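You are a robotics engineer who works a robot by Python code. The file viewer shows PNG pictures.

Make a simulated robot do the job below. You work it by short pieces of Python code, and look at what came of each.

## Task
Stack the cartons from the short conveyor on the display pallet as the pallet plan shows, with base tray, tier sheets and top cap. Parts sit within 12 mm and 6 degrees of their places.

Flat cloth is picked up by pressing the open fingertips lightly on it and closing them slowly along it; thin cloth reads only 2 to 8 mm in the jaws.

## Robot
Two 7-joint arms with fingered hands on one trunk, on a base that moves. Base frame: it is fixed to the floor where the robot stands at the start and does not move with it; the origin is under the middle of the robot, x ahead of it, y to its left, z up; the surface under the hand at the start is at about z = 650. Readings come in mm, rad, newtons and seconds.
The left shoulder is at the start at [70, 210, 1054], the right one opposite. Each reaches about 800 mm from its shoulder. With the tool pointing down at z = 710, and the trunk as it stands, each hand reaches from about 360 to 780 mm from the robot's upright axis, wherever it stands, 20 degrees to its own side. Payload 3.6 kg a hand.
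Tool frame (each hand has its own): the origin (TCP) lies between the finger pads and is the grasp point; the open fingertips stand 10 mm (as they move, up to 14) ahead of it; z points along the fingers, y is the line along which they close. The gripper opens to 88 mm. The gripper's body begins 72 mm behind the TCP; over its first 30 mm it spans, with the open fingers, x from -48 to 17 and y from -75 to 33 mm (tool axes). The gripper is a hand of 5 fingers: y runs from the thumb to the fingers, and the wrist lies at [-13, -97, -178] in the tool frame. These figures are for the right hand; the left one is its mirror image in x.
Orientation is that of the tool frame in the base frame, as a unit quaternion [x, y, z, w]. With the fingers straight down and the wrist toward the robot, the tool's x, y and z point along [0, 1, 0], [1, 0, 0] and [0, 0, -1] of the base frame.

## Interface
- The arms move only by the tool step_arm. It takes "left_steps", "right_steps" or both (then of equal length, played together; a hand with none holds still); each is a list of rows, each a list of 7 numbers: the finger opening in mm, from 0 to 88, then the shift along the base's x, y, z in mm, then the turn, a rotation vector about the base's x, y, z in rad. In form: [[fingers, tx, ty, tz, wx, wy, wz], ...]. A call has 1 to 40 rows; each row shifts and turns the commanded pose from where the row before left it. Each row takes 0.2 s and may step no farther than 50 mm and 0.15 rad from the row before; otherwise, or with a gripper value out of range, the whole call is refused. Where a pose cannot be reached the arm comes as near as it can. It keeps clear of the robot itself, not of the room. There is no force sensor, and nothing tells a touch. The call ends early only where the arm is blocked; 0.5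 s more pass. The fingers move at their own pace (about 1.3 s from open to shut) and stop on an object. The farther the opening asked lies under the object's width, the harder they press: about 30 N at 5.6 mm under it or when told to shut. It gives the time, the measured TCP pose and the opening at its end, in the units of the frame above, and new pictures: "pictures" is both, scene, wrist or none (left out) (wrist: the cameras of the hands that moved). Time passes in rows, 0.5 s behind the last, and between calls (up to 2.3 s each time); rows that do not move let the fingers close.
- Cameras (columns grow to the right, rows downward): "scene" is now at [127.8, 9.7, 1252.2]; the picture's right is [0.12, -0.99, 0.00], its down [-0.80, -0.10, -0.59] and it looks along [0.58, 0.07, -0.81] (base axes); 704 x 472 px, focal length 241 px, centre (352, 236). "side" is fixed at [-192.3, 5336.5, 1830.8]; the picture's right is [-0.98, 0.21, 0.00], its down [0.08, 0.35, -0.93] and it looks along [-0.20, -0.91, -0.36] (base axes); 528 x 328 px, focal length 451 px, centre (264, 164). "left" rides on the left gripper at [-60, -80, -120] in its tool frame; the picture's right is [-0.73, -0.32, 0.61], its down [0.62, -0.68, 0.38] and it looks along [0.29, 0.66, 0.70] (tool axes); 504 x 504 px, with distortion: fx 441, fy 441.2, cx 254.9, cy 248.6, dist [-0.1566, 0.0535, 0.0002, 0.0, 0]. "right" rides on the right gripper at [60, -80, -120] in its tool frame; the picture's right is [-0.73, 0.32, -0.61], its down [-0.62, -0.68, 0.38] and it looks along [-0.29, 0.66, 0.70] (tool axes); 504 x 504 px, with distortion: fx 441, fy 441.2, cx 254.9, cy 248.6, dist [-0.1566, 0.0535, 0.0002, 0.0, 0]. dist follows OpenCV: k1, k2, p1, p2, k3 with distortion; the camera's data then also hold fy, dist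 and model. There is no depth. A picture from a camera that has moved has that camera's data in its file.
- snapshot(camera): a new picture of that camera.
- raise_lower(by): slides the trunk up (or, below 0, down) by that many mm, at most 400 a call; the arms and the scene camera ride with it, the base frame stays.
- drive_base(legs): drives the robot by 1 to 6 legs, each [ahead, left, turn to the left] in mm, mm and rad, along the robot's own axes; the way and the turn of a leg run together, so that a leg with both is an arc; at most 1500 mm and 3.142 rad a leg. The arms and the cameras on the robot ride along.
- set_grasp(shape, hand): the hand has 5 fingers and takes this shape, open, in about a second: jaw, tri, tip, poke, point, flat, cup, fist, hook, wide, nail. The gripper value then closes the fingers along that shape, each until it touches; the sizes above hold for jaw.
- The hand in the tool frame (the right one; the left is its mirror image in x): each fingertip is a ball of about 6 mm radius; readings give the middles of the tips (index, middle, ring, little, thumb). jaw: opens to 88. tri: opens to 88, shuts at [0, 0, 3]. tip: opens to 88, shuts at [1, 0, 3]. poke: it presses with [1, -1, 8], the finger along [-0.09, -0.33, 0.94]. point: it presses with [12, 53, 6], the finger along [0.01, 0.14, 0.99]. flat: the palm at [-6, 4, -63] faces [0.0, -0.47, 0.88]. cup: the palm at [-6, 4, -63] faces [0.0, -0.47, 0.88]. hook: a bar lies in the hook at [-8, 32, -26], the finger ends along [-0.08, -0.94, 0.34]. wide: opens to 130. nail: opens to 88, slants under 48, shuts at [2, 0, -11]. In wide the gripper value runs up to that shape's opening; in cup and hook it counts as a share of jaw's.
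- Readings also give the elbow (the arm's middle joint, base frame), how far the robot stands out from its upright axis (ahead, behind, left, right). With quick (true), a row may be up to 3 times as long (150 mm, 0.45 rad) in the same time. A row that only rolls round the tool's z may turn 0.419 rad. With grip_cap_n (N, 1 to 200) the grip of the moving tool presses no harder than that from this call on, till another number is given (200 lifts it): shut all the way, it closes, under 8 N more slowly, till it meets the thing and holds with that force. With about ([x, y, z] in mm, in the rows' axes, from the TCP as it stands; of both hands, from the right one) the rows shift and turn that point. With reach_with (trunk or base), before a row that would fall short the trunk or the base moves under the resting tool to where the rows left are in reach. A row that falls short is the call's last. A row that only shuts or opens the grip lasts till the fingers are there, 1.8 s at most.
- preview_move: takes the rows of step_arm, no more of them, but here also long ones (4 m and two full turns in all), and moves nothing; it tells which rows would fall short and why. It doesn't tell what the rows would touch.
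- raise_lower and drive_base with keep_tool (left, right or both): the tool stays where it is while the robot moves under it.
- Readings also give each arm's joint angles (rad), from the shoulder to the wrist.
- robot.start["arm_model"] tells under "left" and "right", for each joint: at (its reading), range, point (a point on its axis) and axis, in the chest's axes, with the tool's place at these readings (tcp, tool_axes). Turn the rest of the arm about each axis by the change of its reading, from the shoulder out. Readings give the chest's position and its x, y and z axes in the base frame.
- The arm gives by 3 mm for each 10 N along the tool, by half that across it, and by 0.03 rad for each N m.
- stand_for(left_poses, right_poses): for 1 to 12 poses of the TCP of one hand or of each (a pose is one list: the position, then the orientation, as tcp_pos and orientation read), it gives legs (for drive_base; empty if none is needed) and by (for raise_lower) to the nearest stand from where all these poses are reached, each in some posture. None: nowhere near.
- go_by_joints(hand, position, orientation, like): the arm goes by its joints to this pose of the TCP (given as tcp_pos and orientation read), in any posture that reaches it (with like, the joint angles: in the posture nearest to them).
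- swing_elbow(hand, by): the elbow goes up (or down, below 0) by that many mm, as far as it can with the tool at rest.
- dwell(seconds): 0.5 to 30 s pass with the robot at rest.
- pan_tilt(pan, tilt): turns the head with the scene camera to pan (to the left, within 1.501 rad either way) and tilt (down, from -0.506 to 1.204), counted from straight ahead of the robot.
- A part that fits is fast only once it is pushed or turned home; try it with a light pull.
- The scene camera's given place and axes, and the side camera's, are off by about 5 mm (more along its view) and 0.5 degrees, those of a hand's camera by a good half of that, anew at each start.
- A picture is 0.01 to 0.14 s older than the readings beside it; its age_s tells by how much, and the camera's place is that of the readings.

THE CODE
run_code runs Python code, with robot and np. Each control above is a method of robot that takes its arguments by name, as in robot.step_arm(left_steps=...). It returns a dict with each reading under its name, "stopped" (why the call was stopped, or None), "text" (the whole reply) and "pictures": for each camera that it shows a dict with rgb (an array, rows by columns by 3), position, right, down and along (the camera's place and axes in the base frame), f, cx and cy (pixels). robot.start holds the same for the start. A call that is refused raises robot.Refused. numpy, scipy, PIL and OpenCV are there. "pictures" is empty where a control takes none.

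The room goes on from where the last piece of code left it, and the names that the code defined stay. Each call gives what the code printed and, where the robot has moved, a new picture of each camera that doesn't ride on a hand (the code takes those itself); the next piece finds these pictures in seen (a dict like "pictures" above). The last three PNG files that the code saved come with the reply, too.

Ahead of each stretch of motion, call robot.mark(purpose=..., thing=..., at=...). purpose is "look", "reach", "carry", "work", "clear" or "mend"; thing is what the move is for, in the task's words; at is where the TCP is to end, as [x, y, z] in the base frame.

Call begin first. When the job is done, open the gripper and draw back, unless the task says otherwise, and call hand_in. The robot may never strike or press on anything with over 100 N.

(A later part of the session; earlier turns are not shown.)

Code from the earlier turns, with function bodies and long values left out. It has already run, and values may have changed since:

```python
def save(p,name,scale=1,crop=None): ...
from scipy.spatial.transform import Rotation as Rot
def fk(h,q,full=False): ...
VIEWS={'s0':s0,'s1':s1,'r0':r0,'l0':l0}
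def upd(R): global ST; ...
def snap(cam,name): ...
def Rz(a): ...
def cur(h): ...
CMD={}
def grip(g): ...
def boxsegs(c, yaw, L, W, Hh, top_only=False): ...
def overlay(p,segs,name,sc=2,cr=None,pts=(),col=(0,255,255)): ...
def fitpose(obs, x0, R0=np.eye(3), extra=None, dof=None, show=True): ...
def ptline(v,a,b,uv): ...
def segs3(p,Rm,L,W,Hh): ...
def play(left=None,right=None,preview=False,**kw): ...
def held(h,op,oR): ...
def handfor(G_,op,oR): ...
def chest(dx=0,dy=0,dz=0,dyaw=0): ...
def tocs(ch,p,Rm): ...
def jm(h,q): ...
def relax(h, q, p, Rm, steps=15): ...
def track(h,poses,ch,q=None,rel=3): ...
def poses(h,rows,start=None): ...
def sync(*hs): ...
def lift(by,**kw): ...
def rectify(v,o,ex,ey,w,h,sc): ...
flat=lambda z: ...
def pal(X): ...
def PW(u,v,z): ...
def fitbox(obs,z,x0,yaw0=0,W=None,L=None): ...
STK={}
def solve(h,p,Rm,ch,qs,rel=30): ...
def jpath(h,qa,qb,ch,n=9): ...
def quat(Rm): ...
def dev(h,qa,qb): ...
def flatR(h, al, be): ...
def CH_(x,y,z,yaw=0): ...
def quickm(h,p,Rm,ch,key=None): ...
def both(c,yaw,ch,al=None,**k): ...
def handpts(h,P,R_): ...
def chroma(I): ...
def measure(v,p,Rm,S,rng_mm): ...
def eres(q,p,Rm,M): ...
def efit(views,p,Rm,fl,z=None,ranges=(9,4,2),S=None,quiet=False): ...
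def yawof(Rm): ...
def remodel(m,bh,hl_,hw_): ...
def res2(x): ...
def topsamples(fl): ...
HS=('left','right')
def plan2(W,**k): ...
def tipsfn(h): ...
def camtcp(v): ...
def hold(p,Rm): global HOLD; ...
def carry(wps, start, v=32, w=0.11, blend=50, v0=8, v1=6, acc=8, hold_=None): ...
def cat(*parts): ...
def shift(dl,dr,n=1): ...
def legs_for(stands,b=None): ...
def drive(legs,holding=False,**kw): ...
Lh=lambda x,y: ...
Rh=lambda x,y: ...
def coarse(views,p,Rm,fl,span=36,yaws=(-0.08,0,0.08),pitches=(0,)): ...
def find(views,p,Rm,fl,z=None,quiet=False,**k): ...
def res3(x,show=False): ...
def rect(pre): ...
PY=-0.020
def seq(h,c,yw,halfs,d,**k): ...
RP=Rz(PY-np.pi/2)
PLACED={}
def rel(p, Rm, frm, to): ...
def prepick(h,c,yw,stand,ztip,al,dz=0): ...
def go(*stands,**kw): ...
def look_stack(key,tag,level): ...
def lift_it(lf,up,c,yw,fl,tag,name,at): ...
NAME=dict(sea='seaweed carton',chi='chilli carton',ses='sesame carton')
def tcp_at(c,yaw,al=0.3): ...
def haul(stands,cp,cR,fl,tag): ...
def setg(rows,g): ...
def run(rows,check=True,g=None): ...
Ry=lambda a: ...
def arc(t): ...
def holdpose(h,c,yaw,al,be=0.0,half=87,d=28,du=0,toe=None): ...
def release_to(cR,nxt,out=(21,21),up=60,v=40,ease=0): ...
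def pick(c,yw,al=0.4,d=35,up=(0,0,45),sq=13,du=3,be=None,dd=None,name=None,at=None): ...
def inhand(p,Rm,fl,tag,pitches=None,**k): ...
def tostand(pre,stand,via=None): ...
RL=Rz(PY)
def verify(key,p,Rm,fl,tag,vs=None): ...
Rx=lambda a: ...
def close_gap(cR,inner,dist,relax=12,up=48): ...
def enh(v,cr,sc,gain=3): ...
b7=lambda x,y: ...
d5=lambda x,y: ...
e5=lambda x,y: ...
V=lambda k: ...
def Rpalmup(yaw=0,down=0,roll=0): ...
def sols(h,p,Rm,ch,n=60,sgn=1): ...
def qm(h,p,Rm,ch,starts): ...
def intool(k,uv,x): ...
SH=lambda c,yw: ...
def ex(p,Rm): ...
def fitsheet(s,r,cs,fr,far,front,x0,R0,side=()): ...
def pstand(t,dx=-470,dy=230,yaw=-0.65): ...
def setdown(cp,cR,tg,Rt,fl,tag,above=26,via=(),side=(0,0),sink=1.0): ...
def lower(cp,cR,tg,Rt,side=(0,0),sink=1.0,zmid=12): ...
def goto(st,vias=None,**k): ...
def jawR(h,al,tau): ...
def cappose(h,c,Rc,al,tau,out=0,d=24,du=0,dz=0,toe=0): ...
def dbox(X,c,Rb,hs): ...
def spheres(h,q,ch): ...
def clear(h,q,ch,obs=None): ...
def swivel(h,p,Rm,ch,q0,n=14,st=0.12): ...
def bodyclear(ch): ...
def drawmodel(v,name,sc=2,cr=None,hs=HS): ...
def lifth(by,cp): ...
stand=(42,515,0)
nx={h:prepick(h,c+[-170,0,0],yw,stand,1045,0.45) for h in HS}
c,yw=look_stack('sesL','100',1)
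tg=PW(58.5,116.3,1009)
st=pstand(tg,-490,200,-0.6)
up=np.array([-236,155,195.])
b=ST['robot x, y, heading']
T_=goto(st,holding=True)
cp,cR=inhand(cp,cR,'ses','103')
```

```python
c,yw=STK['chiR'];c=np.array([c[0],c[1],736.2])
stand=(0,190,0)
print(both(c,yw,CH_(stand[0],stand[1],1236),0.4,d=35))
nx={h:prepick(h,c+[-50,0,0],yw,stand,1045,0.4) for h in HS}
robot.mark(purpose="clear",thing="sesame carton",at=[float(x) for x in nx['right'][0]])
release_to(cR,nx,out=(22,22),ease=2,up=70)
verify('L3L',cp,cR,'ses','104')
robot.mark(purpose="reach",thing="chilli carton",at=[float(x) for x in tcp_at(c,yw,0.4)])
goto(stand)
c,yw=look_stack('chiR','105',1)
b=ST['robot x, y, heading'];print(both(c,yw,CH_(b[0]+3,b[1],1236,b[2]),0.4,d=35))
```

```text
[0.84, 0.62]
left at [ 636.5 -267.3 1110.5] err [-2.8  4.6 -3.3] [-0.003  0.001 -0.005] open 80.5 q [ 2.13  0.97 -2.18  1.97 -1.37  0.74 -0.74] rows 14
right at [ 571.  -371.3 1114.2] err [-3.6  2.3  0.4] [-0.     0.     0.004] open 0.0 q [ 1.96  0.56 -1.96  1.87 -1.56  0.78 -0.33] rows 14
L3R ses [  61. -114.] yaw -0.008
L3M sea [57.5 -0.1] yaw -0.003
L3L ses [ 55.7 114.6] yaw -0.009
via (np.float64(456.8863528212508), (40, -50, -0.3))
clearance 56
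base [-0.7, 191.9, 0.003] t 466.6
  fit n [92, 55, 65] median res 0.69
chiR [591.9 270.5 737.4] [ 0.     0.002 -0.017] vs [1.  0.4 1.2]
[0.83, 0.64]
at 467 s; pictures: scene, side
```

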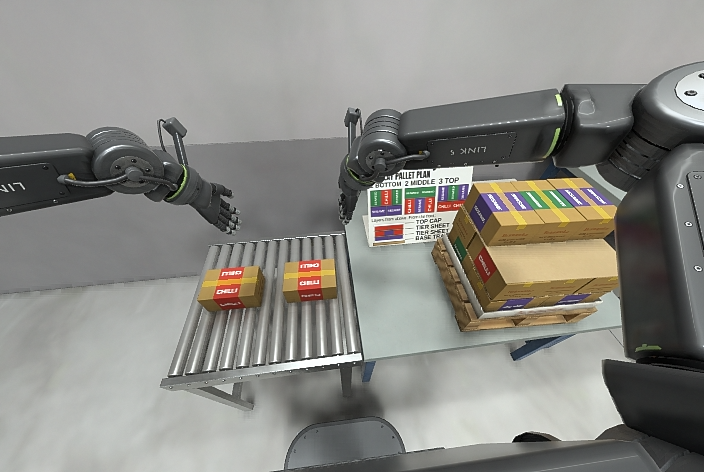

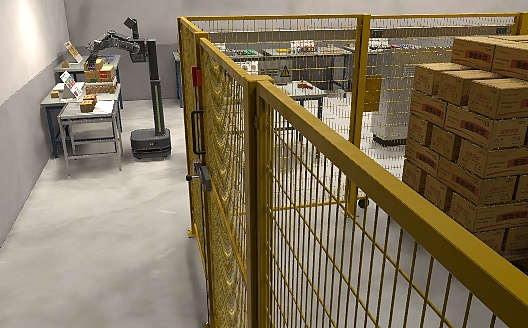

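```python
c[2]=736.5;yw=0.004
tg=PW(-88,-87.5,1009);st=(-85,-445,-0.02)
up=np.array([-132,-118,312.])
b=ST['robot x, y, heading'];print(pal(rel(c+up,Rz(yw),b,st)[0]),both(c+up,yw,CH_(b[0],b[1],1236,b[2]),0.4,d=35),both(tg,PY,CH_(st[0],st[1],1236,st[2]),0.4,d=35))
for t in np.linspace(0,1,7): print(pal(rel(c+up,Rz(yw),b,np.array(b)+t*(np.array(st)-b))[0]).round()[:2],end=' ')
cp,cR=pick(c,yw,0.4,35,up,name=NAME['chi'],at=tcp_at(tg,PY,0.4))
T_=goto(st,holding=True);cp,cR=T_(cp,cR)
cp,cR=inhand(cp,cR,'chi','106');hold(cp,cR);print(pal(cp))
snap('scene','s106');vs=[VIEWS[k+'106'] for k in 'slr']
for k in ('L3R','L3M','L3L'):
    p0,R0,f=PLACED[k];p_,R_=find(vs,p0,Rz(yawof(R0)),f,z=1009,span=9,yaws=(-0.03,0,0.03),quiet=True);print(k,pal(p_).round(1),round(yawof(R_)-PY+np.pi/2,3));PLACED[k]=(p_,R_,f)
for k in 'lr':
    overlay(VIEWS[k+'106'],segs3(cp,cR,172,113,0.1)+sum([segs3(PLACED[j][0],PLACED[j][1],172,113,0.1) for j in ('L3R','L3M','L3L')],[]),k+'.png',2)
```

```text
[-163.361  -89.962  307.5  ] [0.29, 0.23] [0.42, 0.41]
[-91. 559.] [-103.  451.] [-115.  343.] [-127.  235.] [-139.  126.] [-151.   18.] [-163.  -90.] left at [585.  298.9 768.7] err [ 2.6  5.2 -1.6] [0.023 0.006 0.005] open 0.0 q [ 1.19  0.5  -2.06  1.13 -1.44  0.28 -1.07] rows 15
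right at [584.4 239.9 769.1] err [ 1.8 -7.3 -1.2] [-0.021  0.005 -0.01 ] open 0.0 q [ 1.16  0.15 -2.03  0.97 -1.83  0.37 -0.56] rows 15
left at [ 449.9  179.5 1080. ] err [-0.5  3.8 -2.3] [0.032 0.003 0.006] open 0.0 q [ 1.94  0.62 -1.98  2.21 -1.89  0.85  0.09] rows 14
right at [ 451.   120.4 1081.2] err [ 0.4 -8.8 -1.1] [-0.03   0.008 -0.001] open 80.5 q [ 1.89  0.96 -1.93  2.29 -1.8   0.89 -0.22] rows 14
clearance 106
base [-86.1, -437.0, -0.027] t 478.3
t 478.3 carton [ 373.6 -490.1 1046.8] ypr [-0.018  0.035  0.029] vs expected [ 0.4 -0.8 -1.7] n [71, 68]
  left [[23, 89, -20], [9, 90, -36], [-11, 90, -36], [-36, 90, -23]]
  right [[23, -88, -14], [10, -90, -32], [-10, -87, -32], [-37, -88, -20]]
[-164.416  -85.061  305.753]
L3R [  59.3 -117.4  268. ] 0.001
L3M [ 55.3  -0.  268. ] 0.009
L3L [ 55.6 112.9 268. ] -0.019
at 478 s; pictures: scene, side, l.png, r.png
```

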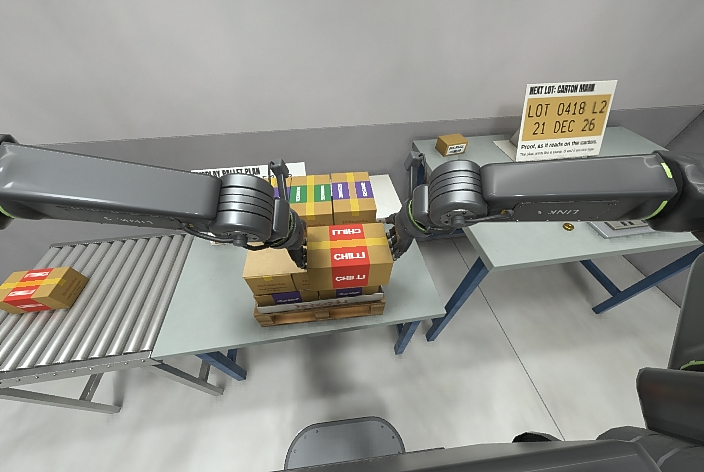

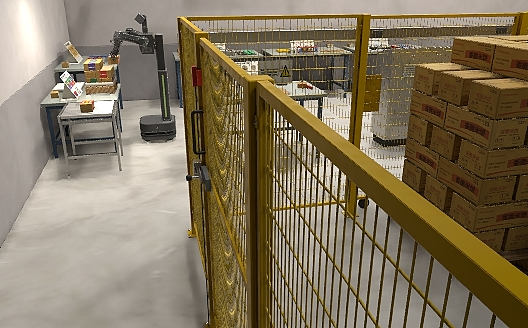

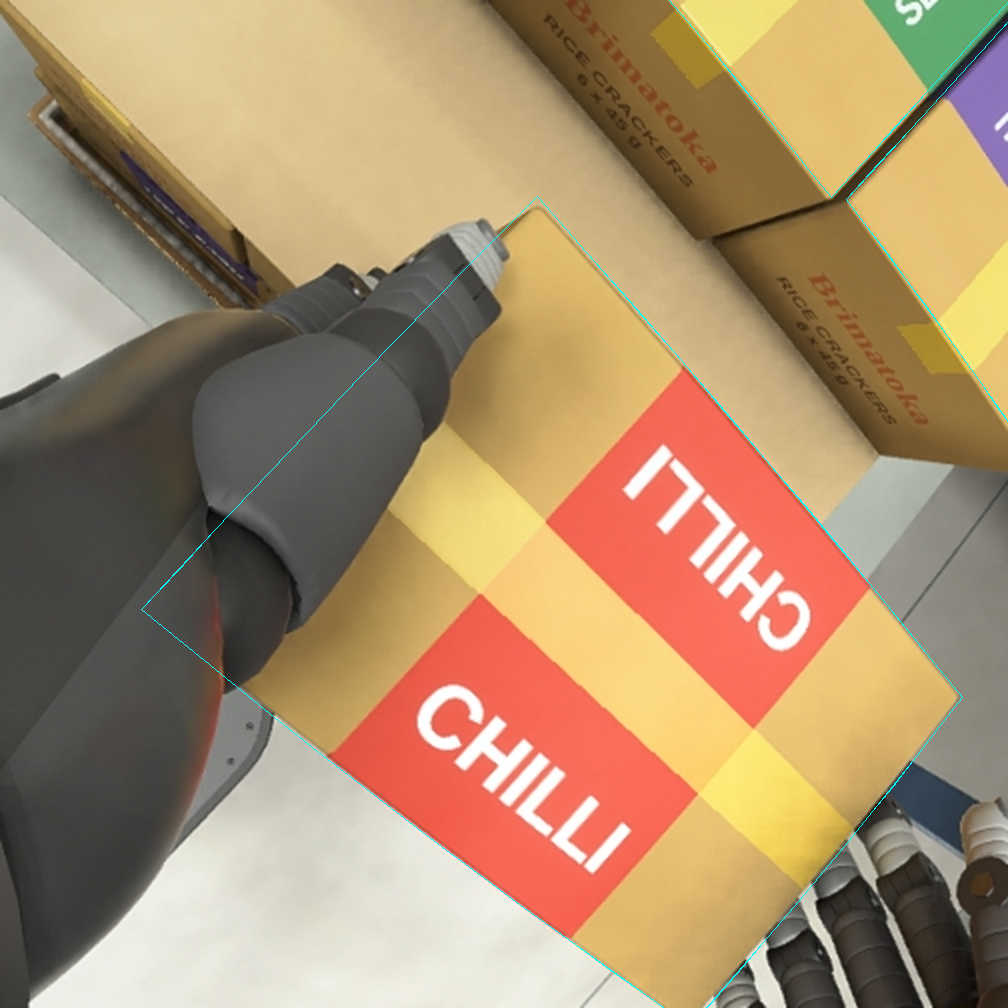

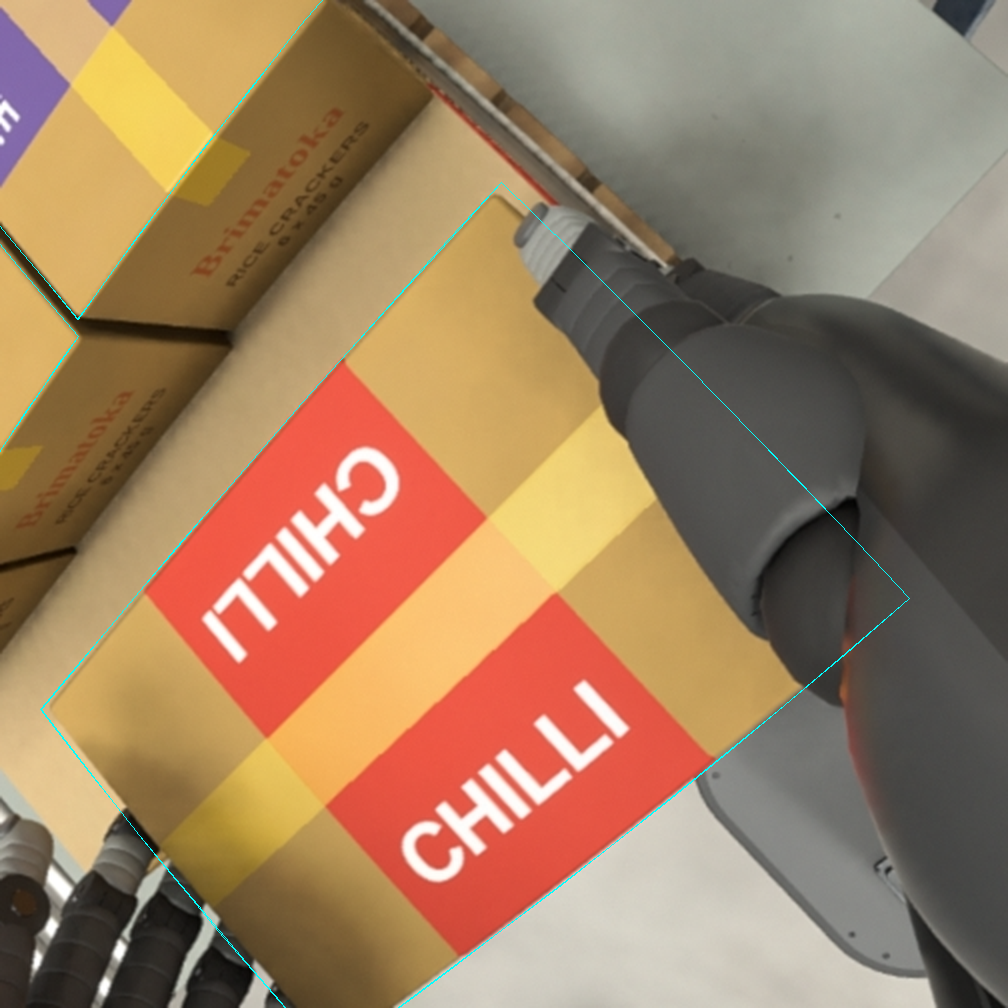

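```python
tg=PW(-89.3,-87.5,1009)
cp,cR=setdown(cp,cR,tg,RL,'chi','107',above=26,side=(-12,0))
cp,cR=lower(cp,cR,tg,RL,side=(-3,0),sink=1.5)
cp,cR=inhand(cp,cR,'chi','108');print(pal(cp))
```

```text
left at [ 425.2 -460.3 1068. ] err [-1.1  8.1 -1.5] [0.041 0.003 0.002] open 0.0 q [ 1.87  0.59 -1.98  2.   -1.86  0.77 -0.08] rows 5
right at [ 426.4 -521.3 1070.4] err [ 1.3 -6.3 -0.4] [-0.031  0.009 -0.001] open 80.6 q [ 1.83  0.86 -1.92  2.06 -1.77  0.86 -0.38] rows 5
t 480.0 carton [ 436.8 -491.9 1035.2] ypr [-0.019  0.015 -0.017] vs expected [0.1 1.9 0.2] n [69, 68]
  left [[22, 89, -16], [9, 90, -34], [-10, 89, -34], [-36, 89, -22]]
  right [[23, -89, -14], [9, -90, -31], [-10, -89, -33], [-37, -88, -21]]
off [ 0.1  1.9 26.2] [-0.017  0.015  0.001]
left at [ 436.9 -461.9 1042. ] err [-0.8  9.2 -0.1] [0.039 0.002 0.004] open 80.5 q [ 1.81  0.55 -2.02  1.94 -1.94  0.74 -0.07] rows 4
right at [ 437.9 -523.7 1041.9] err [ 1.5 -6.  -0.7] [-0.034  0.006 -0.008] open 80.6 q [ 1.75  0.85 -1.94  2.01 -1.86  0.79 -0.37] rows 4
t 481.5 carton [ 448.6 -492.  1010. ] ypr [-0.017 -0.002 -0.017] vs expected [-0.1  2.   1. ] n [65, 71]
  left [[24, 88, -16], [9, 89, -32], [-9, 89, -35], [-37, 87, -24]]
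  right [[23, -88, -19], [9, -89, -34], [-11, -89, -34], [-37, -88, -24]]
[-89.402 -85.528 269.045]
at 482 s; pictures: scene, side
```

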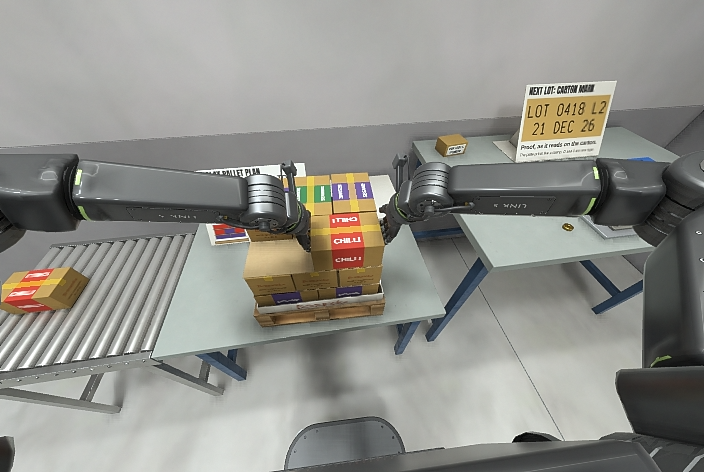

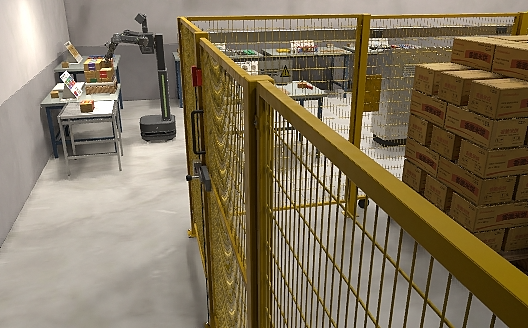

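```python
c,yw=STK['chiL'];c=np.array([c[0],c[1],736.2])
stand=(0,440,0)
nx={h:prepick(h,c+[-50,0,0],yw,stand,1048,0.4) for h in HS}
robot.mark(purpose="clear",thing="chilli carton",at=[float(x) for x in nx['right'][0]])
release_to(cR,nx,out=(22,22),ease=2,up=78)
verify('L3FR',cp,cR,'chi','109')
robot.mark(purpose="reach",thing="chilli carton",at=[float(x) for x in tcp_at(c,yw,0.4)])
goto(stand)
c,yw=look_stack('chiL','110',1)
b=ST['robot x, y, heading'];print(both(c,yw,CH_(b[0]+3,b[1],1236,b[2]),0.4,d=35))
```

```text
left at [ 444.3 -298.  1116.4] err [-0.7  2.5 -0.4] [ 0.005 -0.001 -0.007] open 0.0 q [ 1.98  1.05 -1.98  1.98 -1.44  0.86 -0.73] rows 10
right at [ 446.4 -419.  1116.9] err [1.8 2.  0.1] [-0.002 -0.001  0.002] open 0.1 q [ 1.86  0.56 -1.83  1.87 -1.64  0.87 -0.3 ] rows 10
L3R ses [  59.2 -116.3] yaw -0.015
L3M sea [56.2 -1.2] yaw -0.006
L3L ses [ 54.3 113. ] yaw -0.009
L3FR chi [-89.2 -87.4] yaw -0.002
clearance 114
base [-0.9, 442.9, -0.006] t 489.3
  fit n [92, 54, 69] median res 0.64
chiL [585.5 532.1 736.6] [ 0.004 -0.001  0.005] vs [-0.5  1.3  0.4]
[0.83, 0.61]
at 489 s; pictures: scene, side
```

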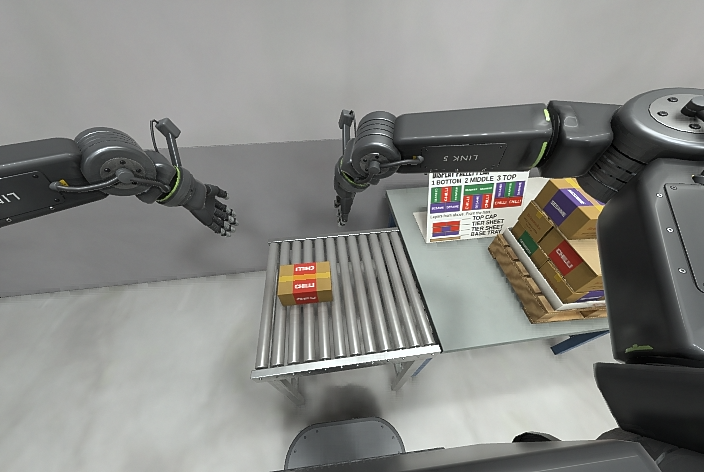

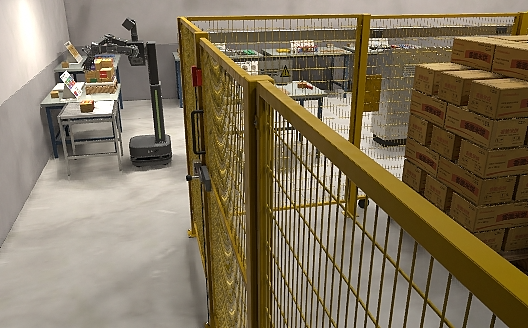

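```python
c[2]=736.5
tg=PW(-89.5,87,1009);st=(-68,-228,-0.02)
up=np.array([-116,-120,312.])
b=ST['robot x, y, heading'];print(both(c+up,yw,CH_(b[0],b[1],1236,b[2]),0.4,d=35),both(tg,PY,CH_(st[0],st[1],1236,st[2]),0.4,d=35))
for t in np.linspace(0,1,7): print(pal(rel(c+up,Rz(yw),b,np.array(b)+t*(np.array(st)-b))[0]).round()[:2],end=' ')
cp,cR=pick(c,yw,0.4,35,up,name=NAME['chi'],at=tcp_at(tg,PY,0.4))
T_=goto(st,holding=True);cp,cR=T_(cp,cR)
cp,cR=inhand(cp,cR,'chi','111');hold(cp,cR);print(pal(cp))
snap('scene','s111');vs=[VIEWS[k+'111'] for k in 'slr']
for k in ('L3R','L3M','L3L','L3FR'):
    p0,R0,f=PLACED[k];p_,R_=find(vs,p0,Rz(yawof(R0)),f,z=1009,span=9,yaws=(-0.03,0,0.03),quiet=True);print(k,pal(p_).round(1),round(yawof(R_)-PY,3));PLACED[k]=(p_,R_,f)
for k in 'lr':
    overlay(VIEWS[k+'111'],segs3(cp,cR,172,113,0.1)+sum([segs3(PLACED[j][0],PLACED[j][1],172,113,0.1) for j in ('L3R','L3M','L3L','L3FR')],[]),k+'.png',2)
```

```text
[0.31, 0.28] [0.42, 0.41]
[-87. 819.] [-96. 706.] [-105.  593.] [-114.  479.] [-123.  366.] [-132.  253.] [-141.  140.] left at [576.7 562.6 768.8] err [ 0.7  7.3 -1.5] [0.02  0.007 0.006] open 0.0 q [ 1.18  0.55 -2.05  1.17 -1.47  0.26 -1.06] rows 15
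right at [578.2 504.3 768.9] err [ 2.  -4.4 -1.4] [-0.024  0.008 -0.008] open 0.1 q [ 1.16  0.1  -2.06  0.96 -1.85  0.36 -0.49] rows 15
left at [ 461.2  442.2 1081.6] err [ 1.2  6.9 -0.7] [0.032 0.005 0.005] open 0.0 q [ 1.97  0.66 -2.03  2.2  -1.86  0.81  0.04] rows 14
right at [ 460.8  381.8 1080.2] err [ 0.6 -6.9 -2.1] [-0.03   0.003 -0.006] open 0.1 q [ 1.9   0.88 -1.96  2.24 -1.82  0.86 -0.19] rows 14
clearance 113
base [-64.7, -216.8, -0.022] t 501.2
t 501.2 carton [ 402.6 -254.7 1046.5] ypr [-0.013  0.039  0.029] vs expected [-2.4  0.4 -2. ] n [70, 68]
  left [[23, 90, -18], [9, 91, -33], [-11, 89, -36], [-35, 89, -24]]
  right [[23, -89, -14], [9, -91, -30], [-11, -89, -30], [-37, -88, -19]]
[-140.169  150.864  305.48 ]
L3R [  59.2 -126.1  268. ] -1.635
L3M [ 56.7   1.8 268. ] -1.592
L3L [ 54.1 115.6 268. ] -1.569
L3FR [-88.9 -85.3 268. ] 0.006
at 501 s; pictures: scene, side, l.png, r.png
```

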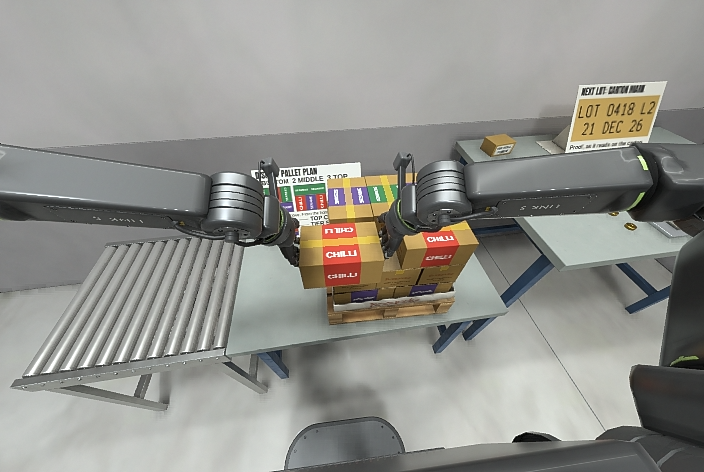

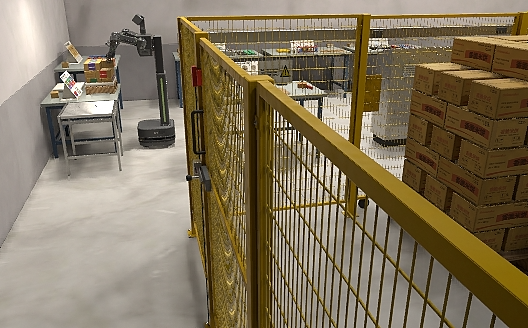

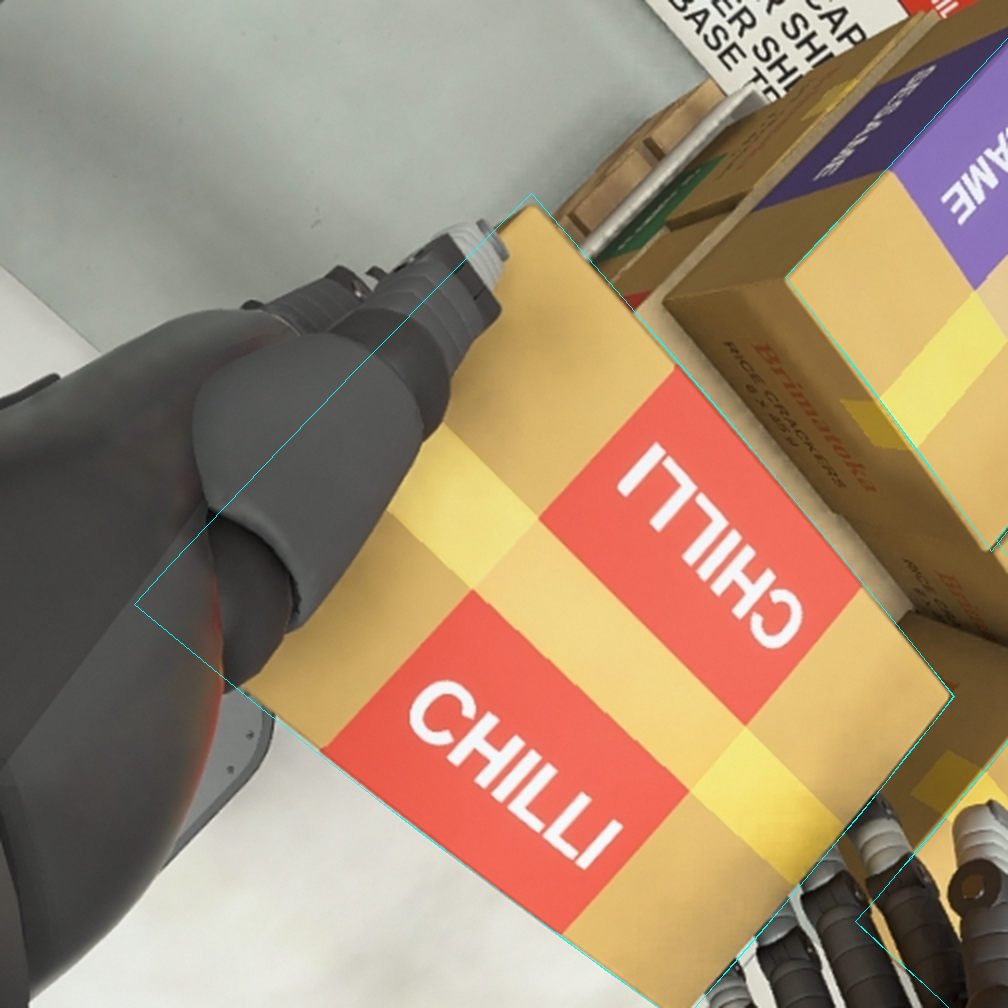

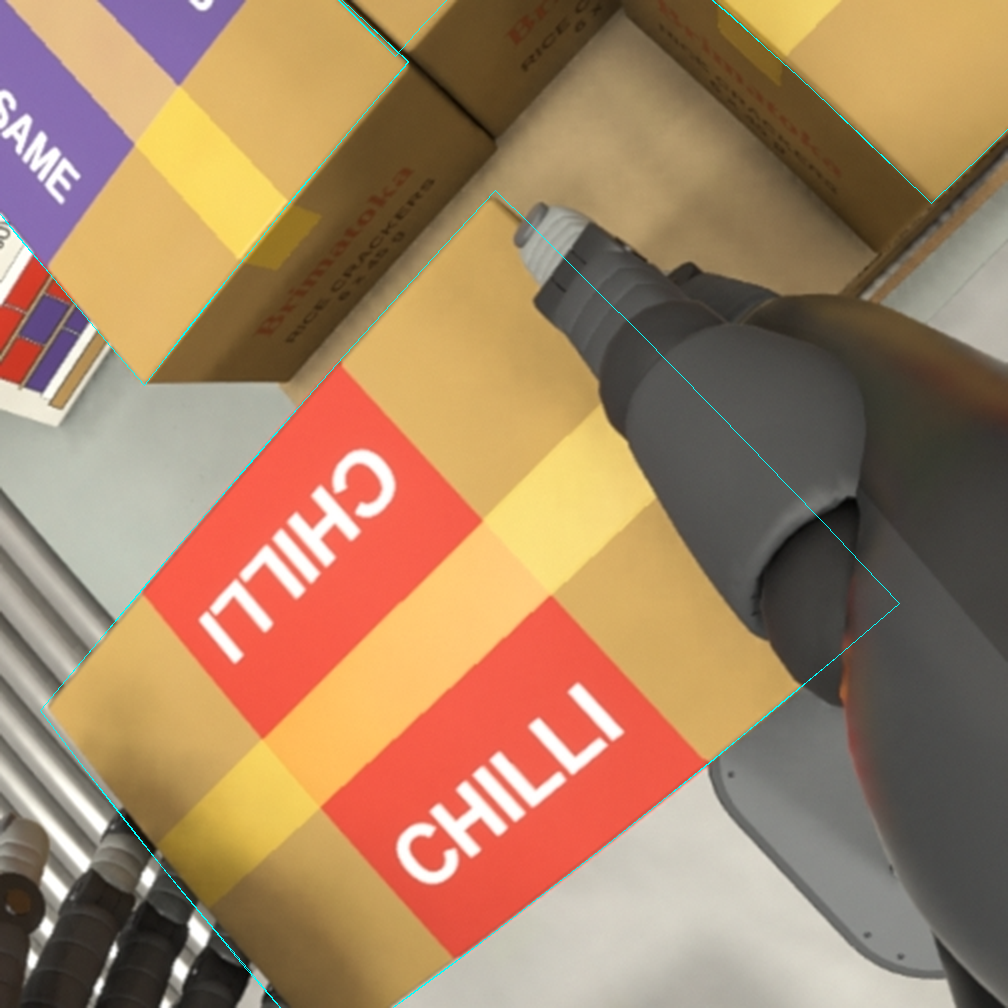

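```python
PLACED['L3R']=(PW(59.5,-117,1009),RP,'ses')
tg=PW(-90,106.5,1009)
cp,cR=setdown(cp,cR,tg,RL,'chi','112',above=32,side=(-12,8))
cp,cR=lower(cp,cR,tg,RL,side=(-3,0),sink=1.5,zmid=14)
cp,cR=inhand(cp,cR,'chi','113');print(pal(cp))
vs=[VIEWS[k+'113'] for k in 'lr']+[snap('scene','s113')]
p0,R0,f=PLACED['L3FR'];p_,R_=find(vs,p0,Rz(yawof(R0)),'chi',z=1009,span=6,yaws=(-0.03,0,0.03),quiet=True);print(pal(p_).round(1),'gap',pal(cp)[1]-pal(p_)[1]-172)
overlay(VIEWS['r113'],segs3(cp,cR,172,113,0.1)+segs3(p_,R_,172,113,0.1),'r.png',2)
```

```text
left at [ 431.4 -259.  1075.1] err [-0.7  8.7 -0.8] [0.036 0.005 0.003] open 80.3 q [ 1.9   0.53 -2.    2.03 -1.9   0.77  0.03] rows 5
right at [ 430.7 -321.2 1076.8] err [-0.5 -7.  -0.4] [-0.029  0.005 -0.007] open 80.7 q [ 1.88  0.94 -1.97  2.13 -1.78  0.84 -0.38] rows 5
t 503.1 carton [ 441.4 -293.6 1041.8] ypr [-0.026 -0.01  -0.013] vs expected [ 1.4 -1.8  0.8] n [67, 68]
  left [[22, 90, -17], [10, 91, -34], [-12, 89, -33], [-37, 89, -22]]
  right [[24, -89, -17], [10, -89, -33], [-10, -89, -33], [-36, -88, -22]]
off [ 1.4 -1.8 32.8] [-0.013 -0.009 -0.006]
left at [ 440.5 -266.7 1042.1] err [-2.2  8.   0.1] [0.034 0.004 0.004] open 80.3 q [ 1.84  0.48 -2.04  1.96 -1.96  0.74  0.06] rows 5
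right at [ 440.3 -327.6 1042. ] err [-1.8 -6.4 -0.7] [-0.034  0.003 -0.014] open 80.7 q [ 1.82  0.92 -2.02  2.07 -1.81  0.76 -0.42] rows 5
t 504.9 carton [ 451.1 -300.1 1009.8] ypr [-0.016  0.004  0.019] vs expected [-0.7 -0.1  0.8] n [69, 65]
  left [[23, 90, -19], [10, 89, -36], [-10, 89, -37], [-36, 89, -24]]
  right [[23, -89, -16], [9, -89, -31], [-11, -88, -31], [-37, -88, -19]]
[-90.724 106.386 268.78 ]
[-88.8 -85.6 268. ] gap 19.9939441521322
at 505 s; pictures: scene, side, r.png
```

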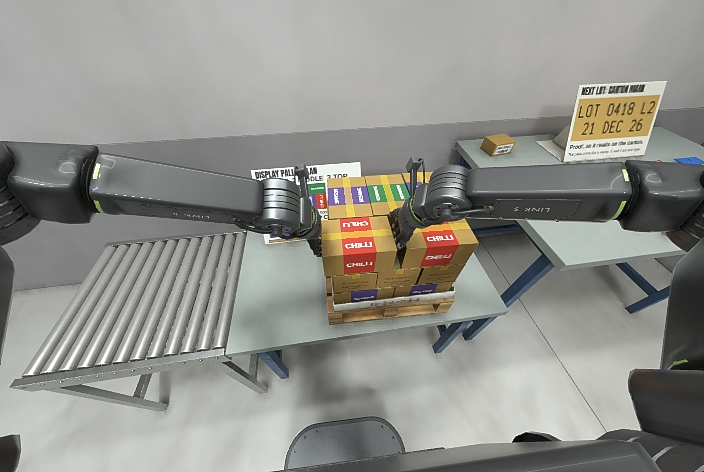

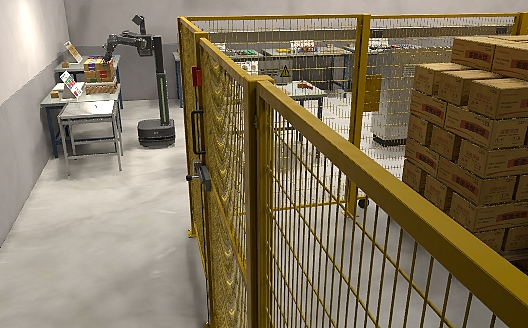

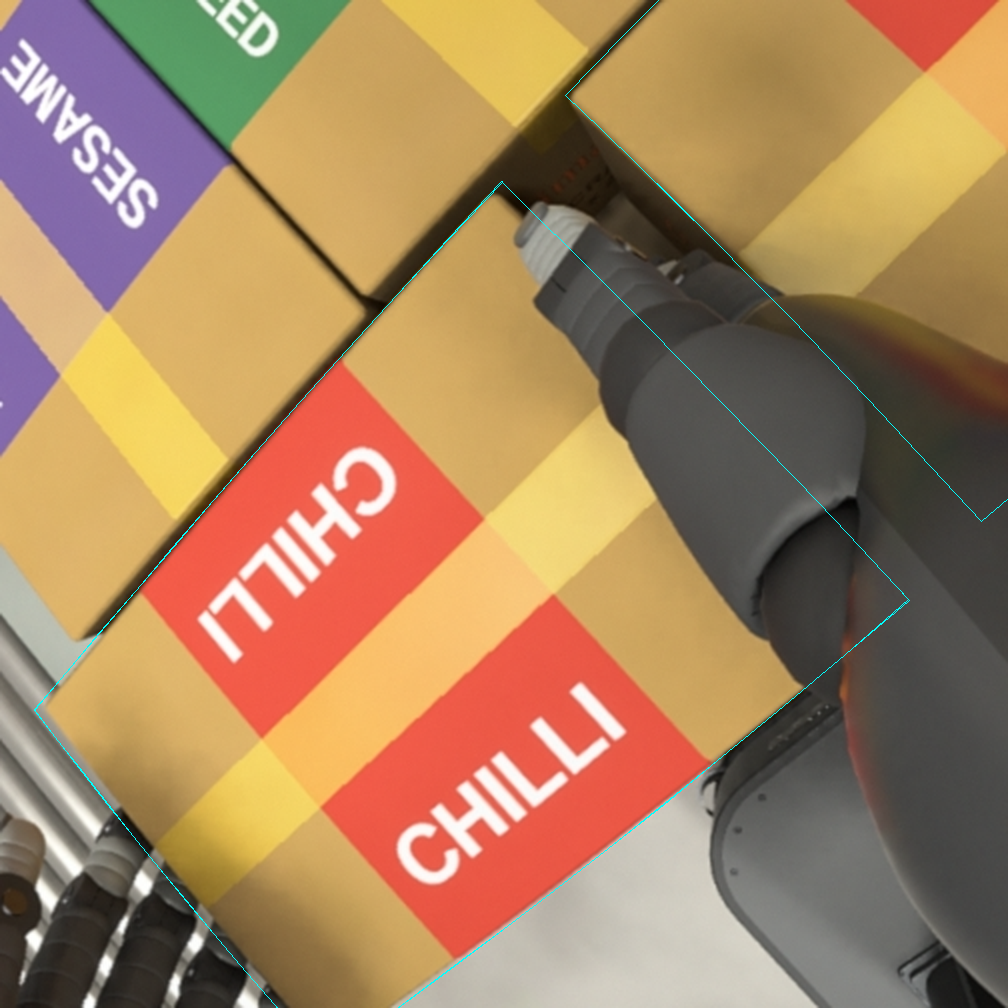

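```python
robot.mark(purpose="work",thing="chilli carton",at=[float(x) for x in CMD['left']['p']+Rz(PY)@[0,-8,0]])
close_gap(RL,'right',22.5)
verify('L3FL',PW(-90,87,1009),RL,'chi','114')
for k in 'rs':
    overlay(VIEWS[k+'114'],sum([segs3(PLACED[k_][0],PLACED[k_][1],172,113,0.1) for k_ in PLACED if k_[:2]=='L3'],[]),k+'.png',2 if k=='r' else 5,None if k=='r' else (300,150,500,330))
```

```text
left at [ 440.8 -282.6 1041.8] err [-1.8  1.1 -0.2] [ 0.003  0.001 -0.003] open 0.0 q [ 1.82  0.45 -2.01  1.94 -1.98  0.72  0.08] rows 8
right at [ 439.5 -337.3 1105.2] err [-2.3 -0.1 -1.5] [ 0.002  0.001 -0.005] open 0.0 q [ 1.94  0.99 -1.96  2.08 -1.6   0.84 -0.55] rows 8
L3R ses [  61.8 -112.6] yaw 0.038
L3M sea [55.7  0.5] yaw -0.006
L3L ses [ 53.7 113.6] yaw -0.01
L3FR chi [-89.1 -86.7] yaw -0.004
L3FL chi [-91.2  87.9] yaw -0.003
at 507 s; pictures: scene, side, r.png, s.png
```

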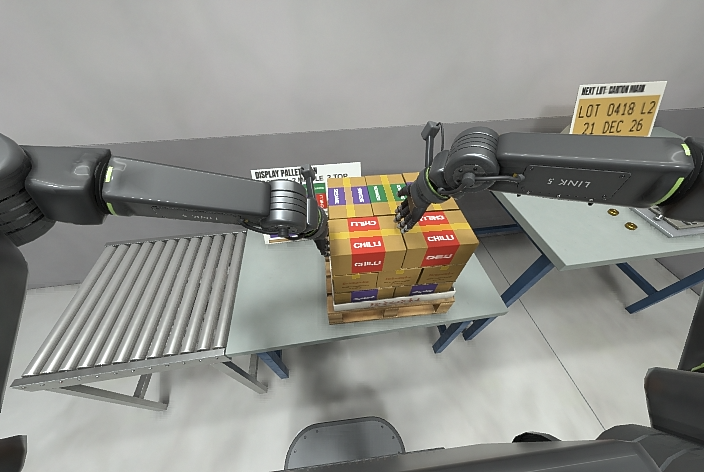

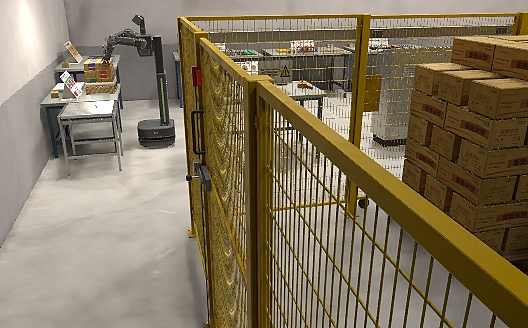

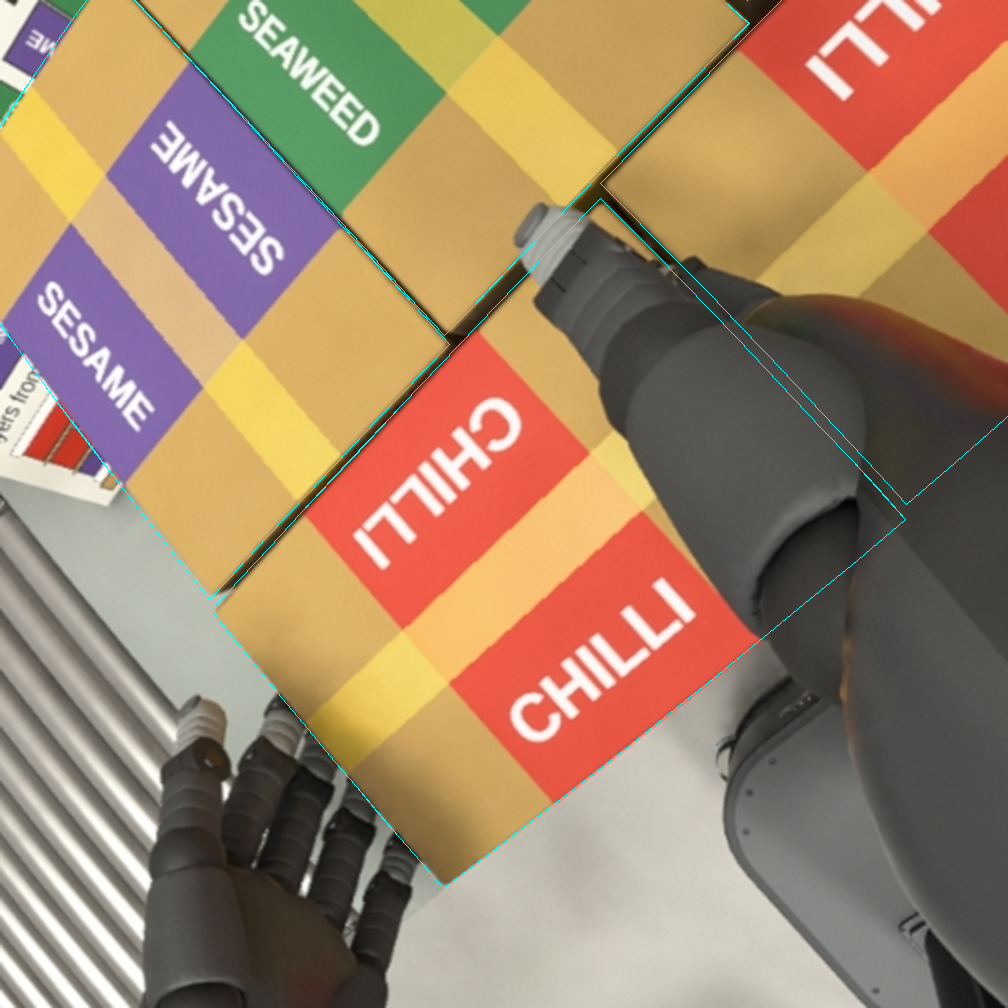

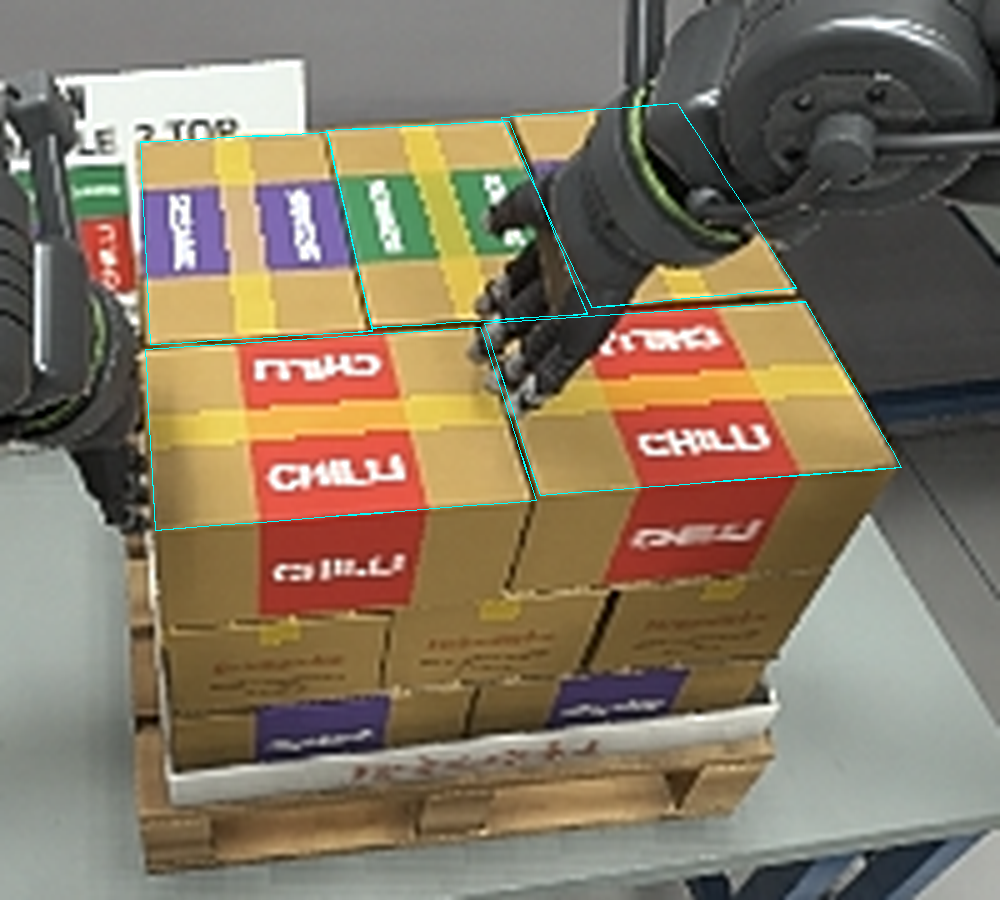

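```python
d=snap('side','d114');b=ST['robot x, y, heading'];ch=chest();print(b,ch[0])
def sidefig(d,name,cr=(60,15,200,165),sc=7):
    st_=d['state'];ch=(np.array(st_['chest position']),np.array(st_['chest axes']).T);b=st_['robot x, y, heading']
    pts=[]
    for h in HS:
        P,Rt,pp,_=fk(h,np.array(st_[h+'_joint angles']),True);pts+=[ch[0]+ch[1]@pp[i] for i in (1,3,5)]
    pts.append(V('s114')['position'] if d is VIEWS['d114'] else ch[0])
    sg=segs3(PW(0,0,1009),Rz(PY),348,290,268)
    o=np.array([b[0],b[1],0]);Rb=Rz(b[2]);z=ch[0][2]
    sg+=[(o+Rb@np.array(a),o+Rb@np.array(e)) for a,e in [((-50,50,280),(-50,50,z-160)),((115,110,z-160),(115,110,z+70)),((115,110,z-160),(-30,110,z-160)),((225,100,0),(225,100,280)),((-267,100,0),(-267,100,280))]]
    sg+=[(np.array([333,100,651.]),np.array([356,-815,651.]))]
    overlay(d,sg,name,sc,cr,pts=pts)
sidefig(d,'a.png');save(d,'b.png',7,(60,15,200,165))
```

```text
[-64.7, -216.8, -0.022] [ -62.8 -215.9 1240.8]
at 507 s; pictures: a.png, b.png
```

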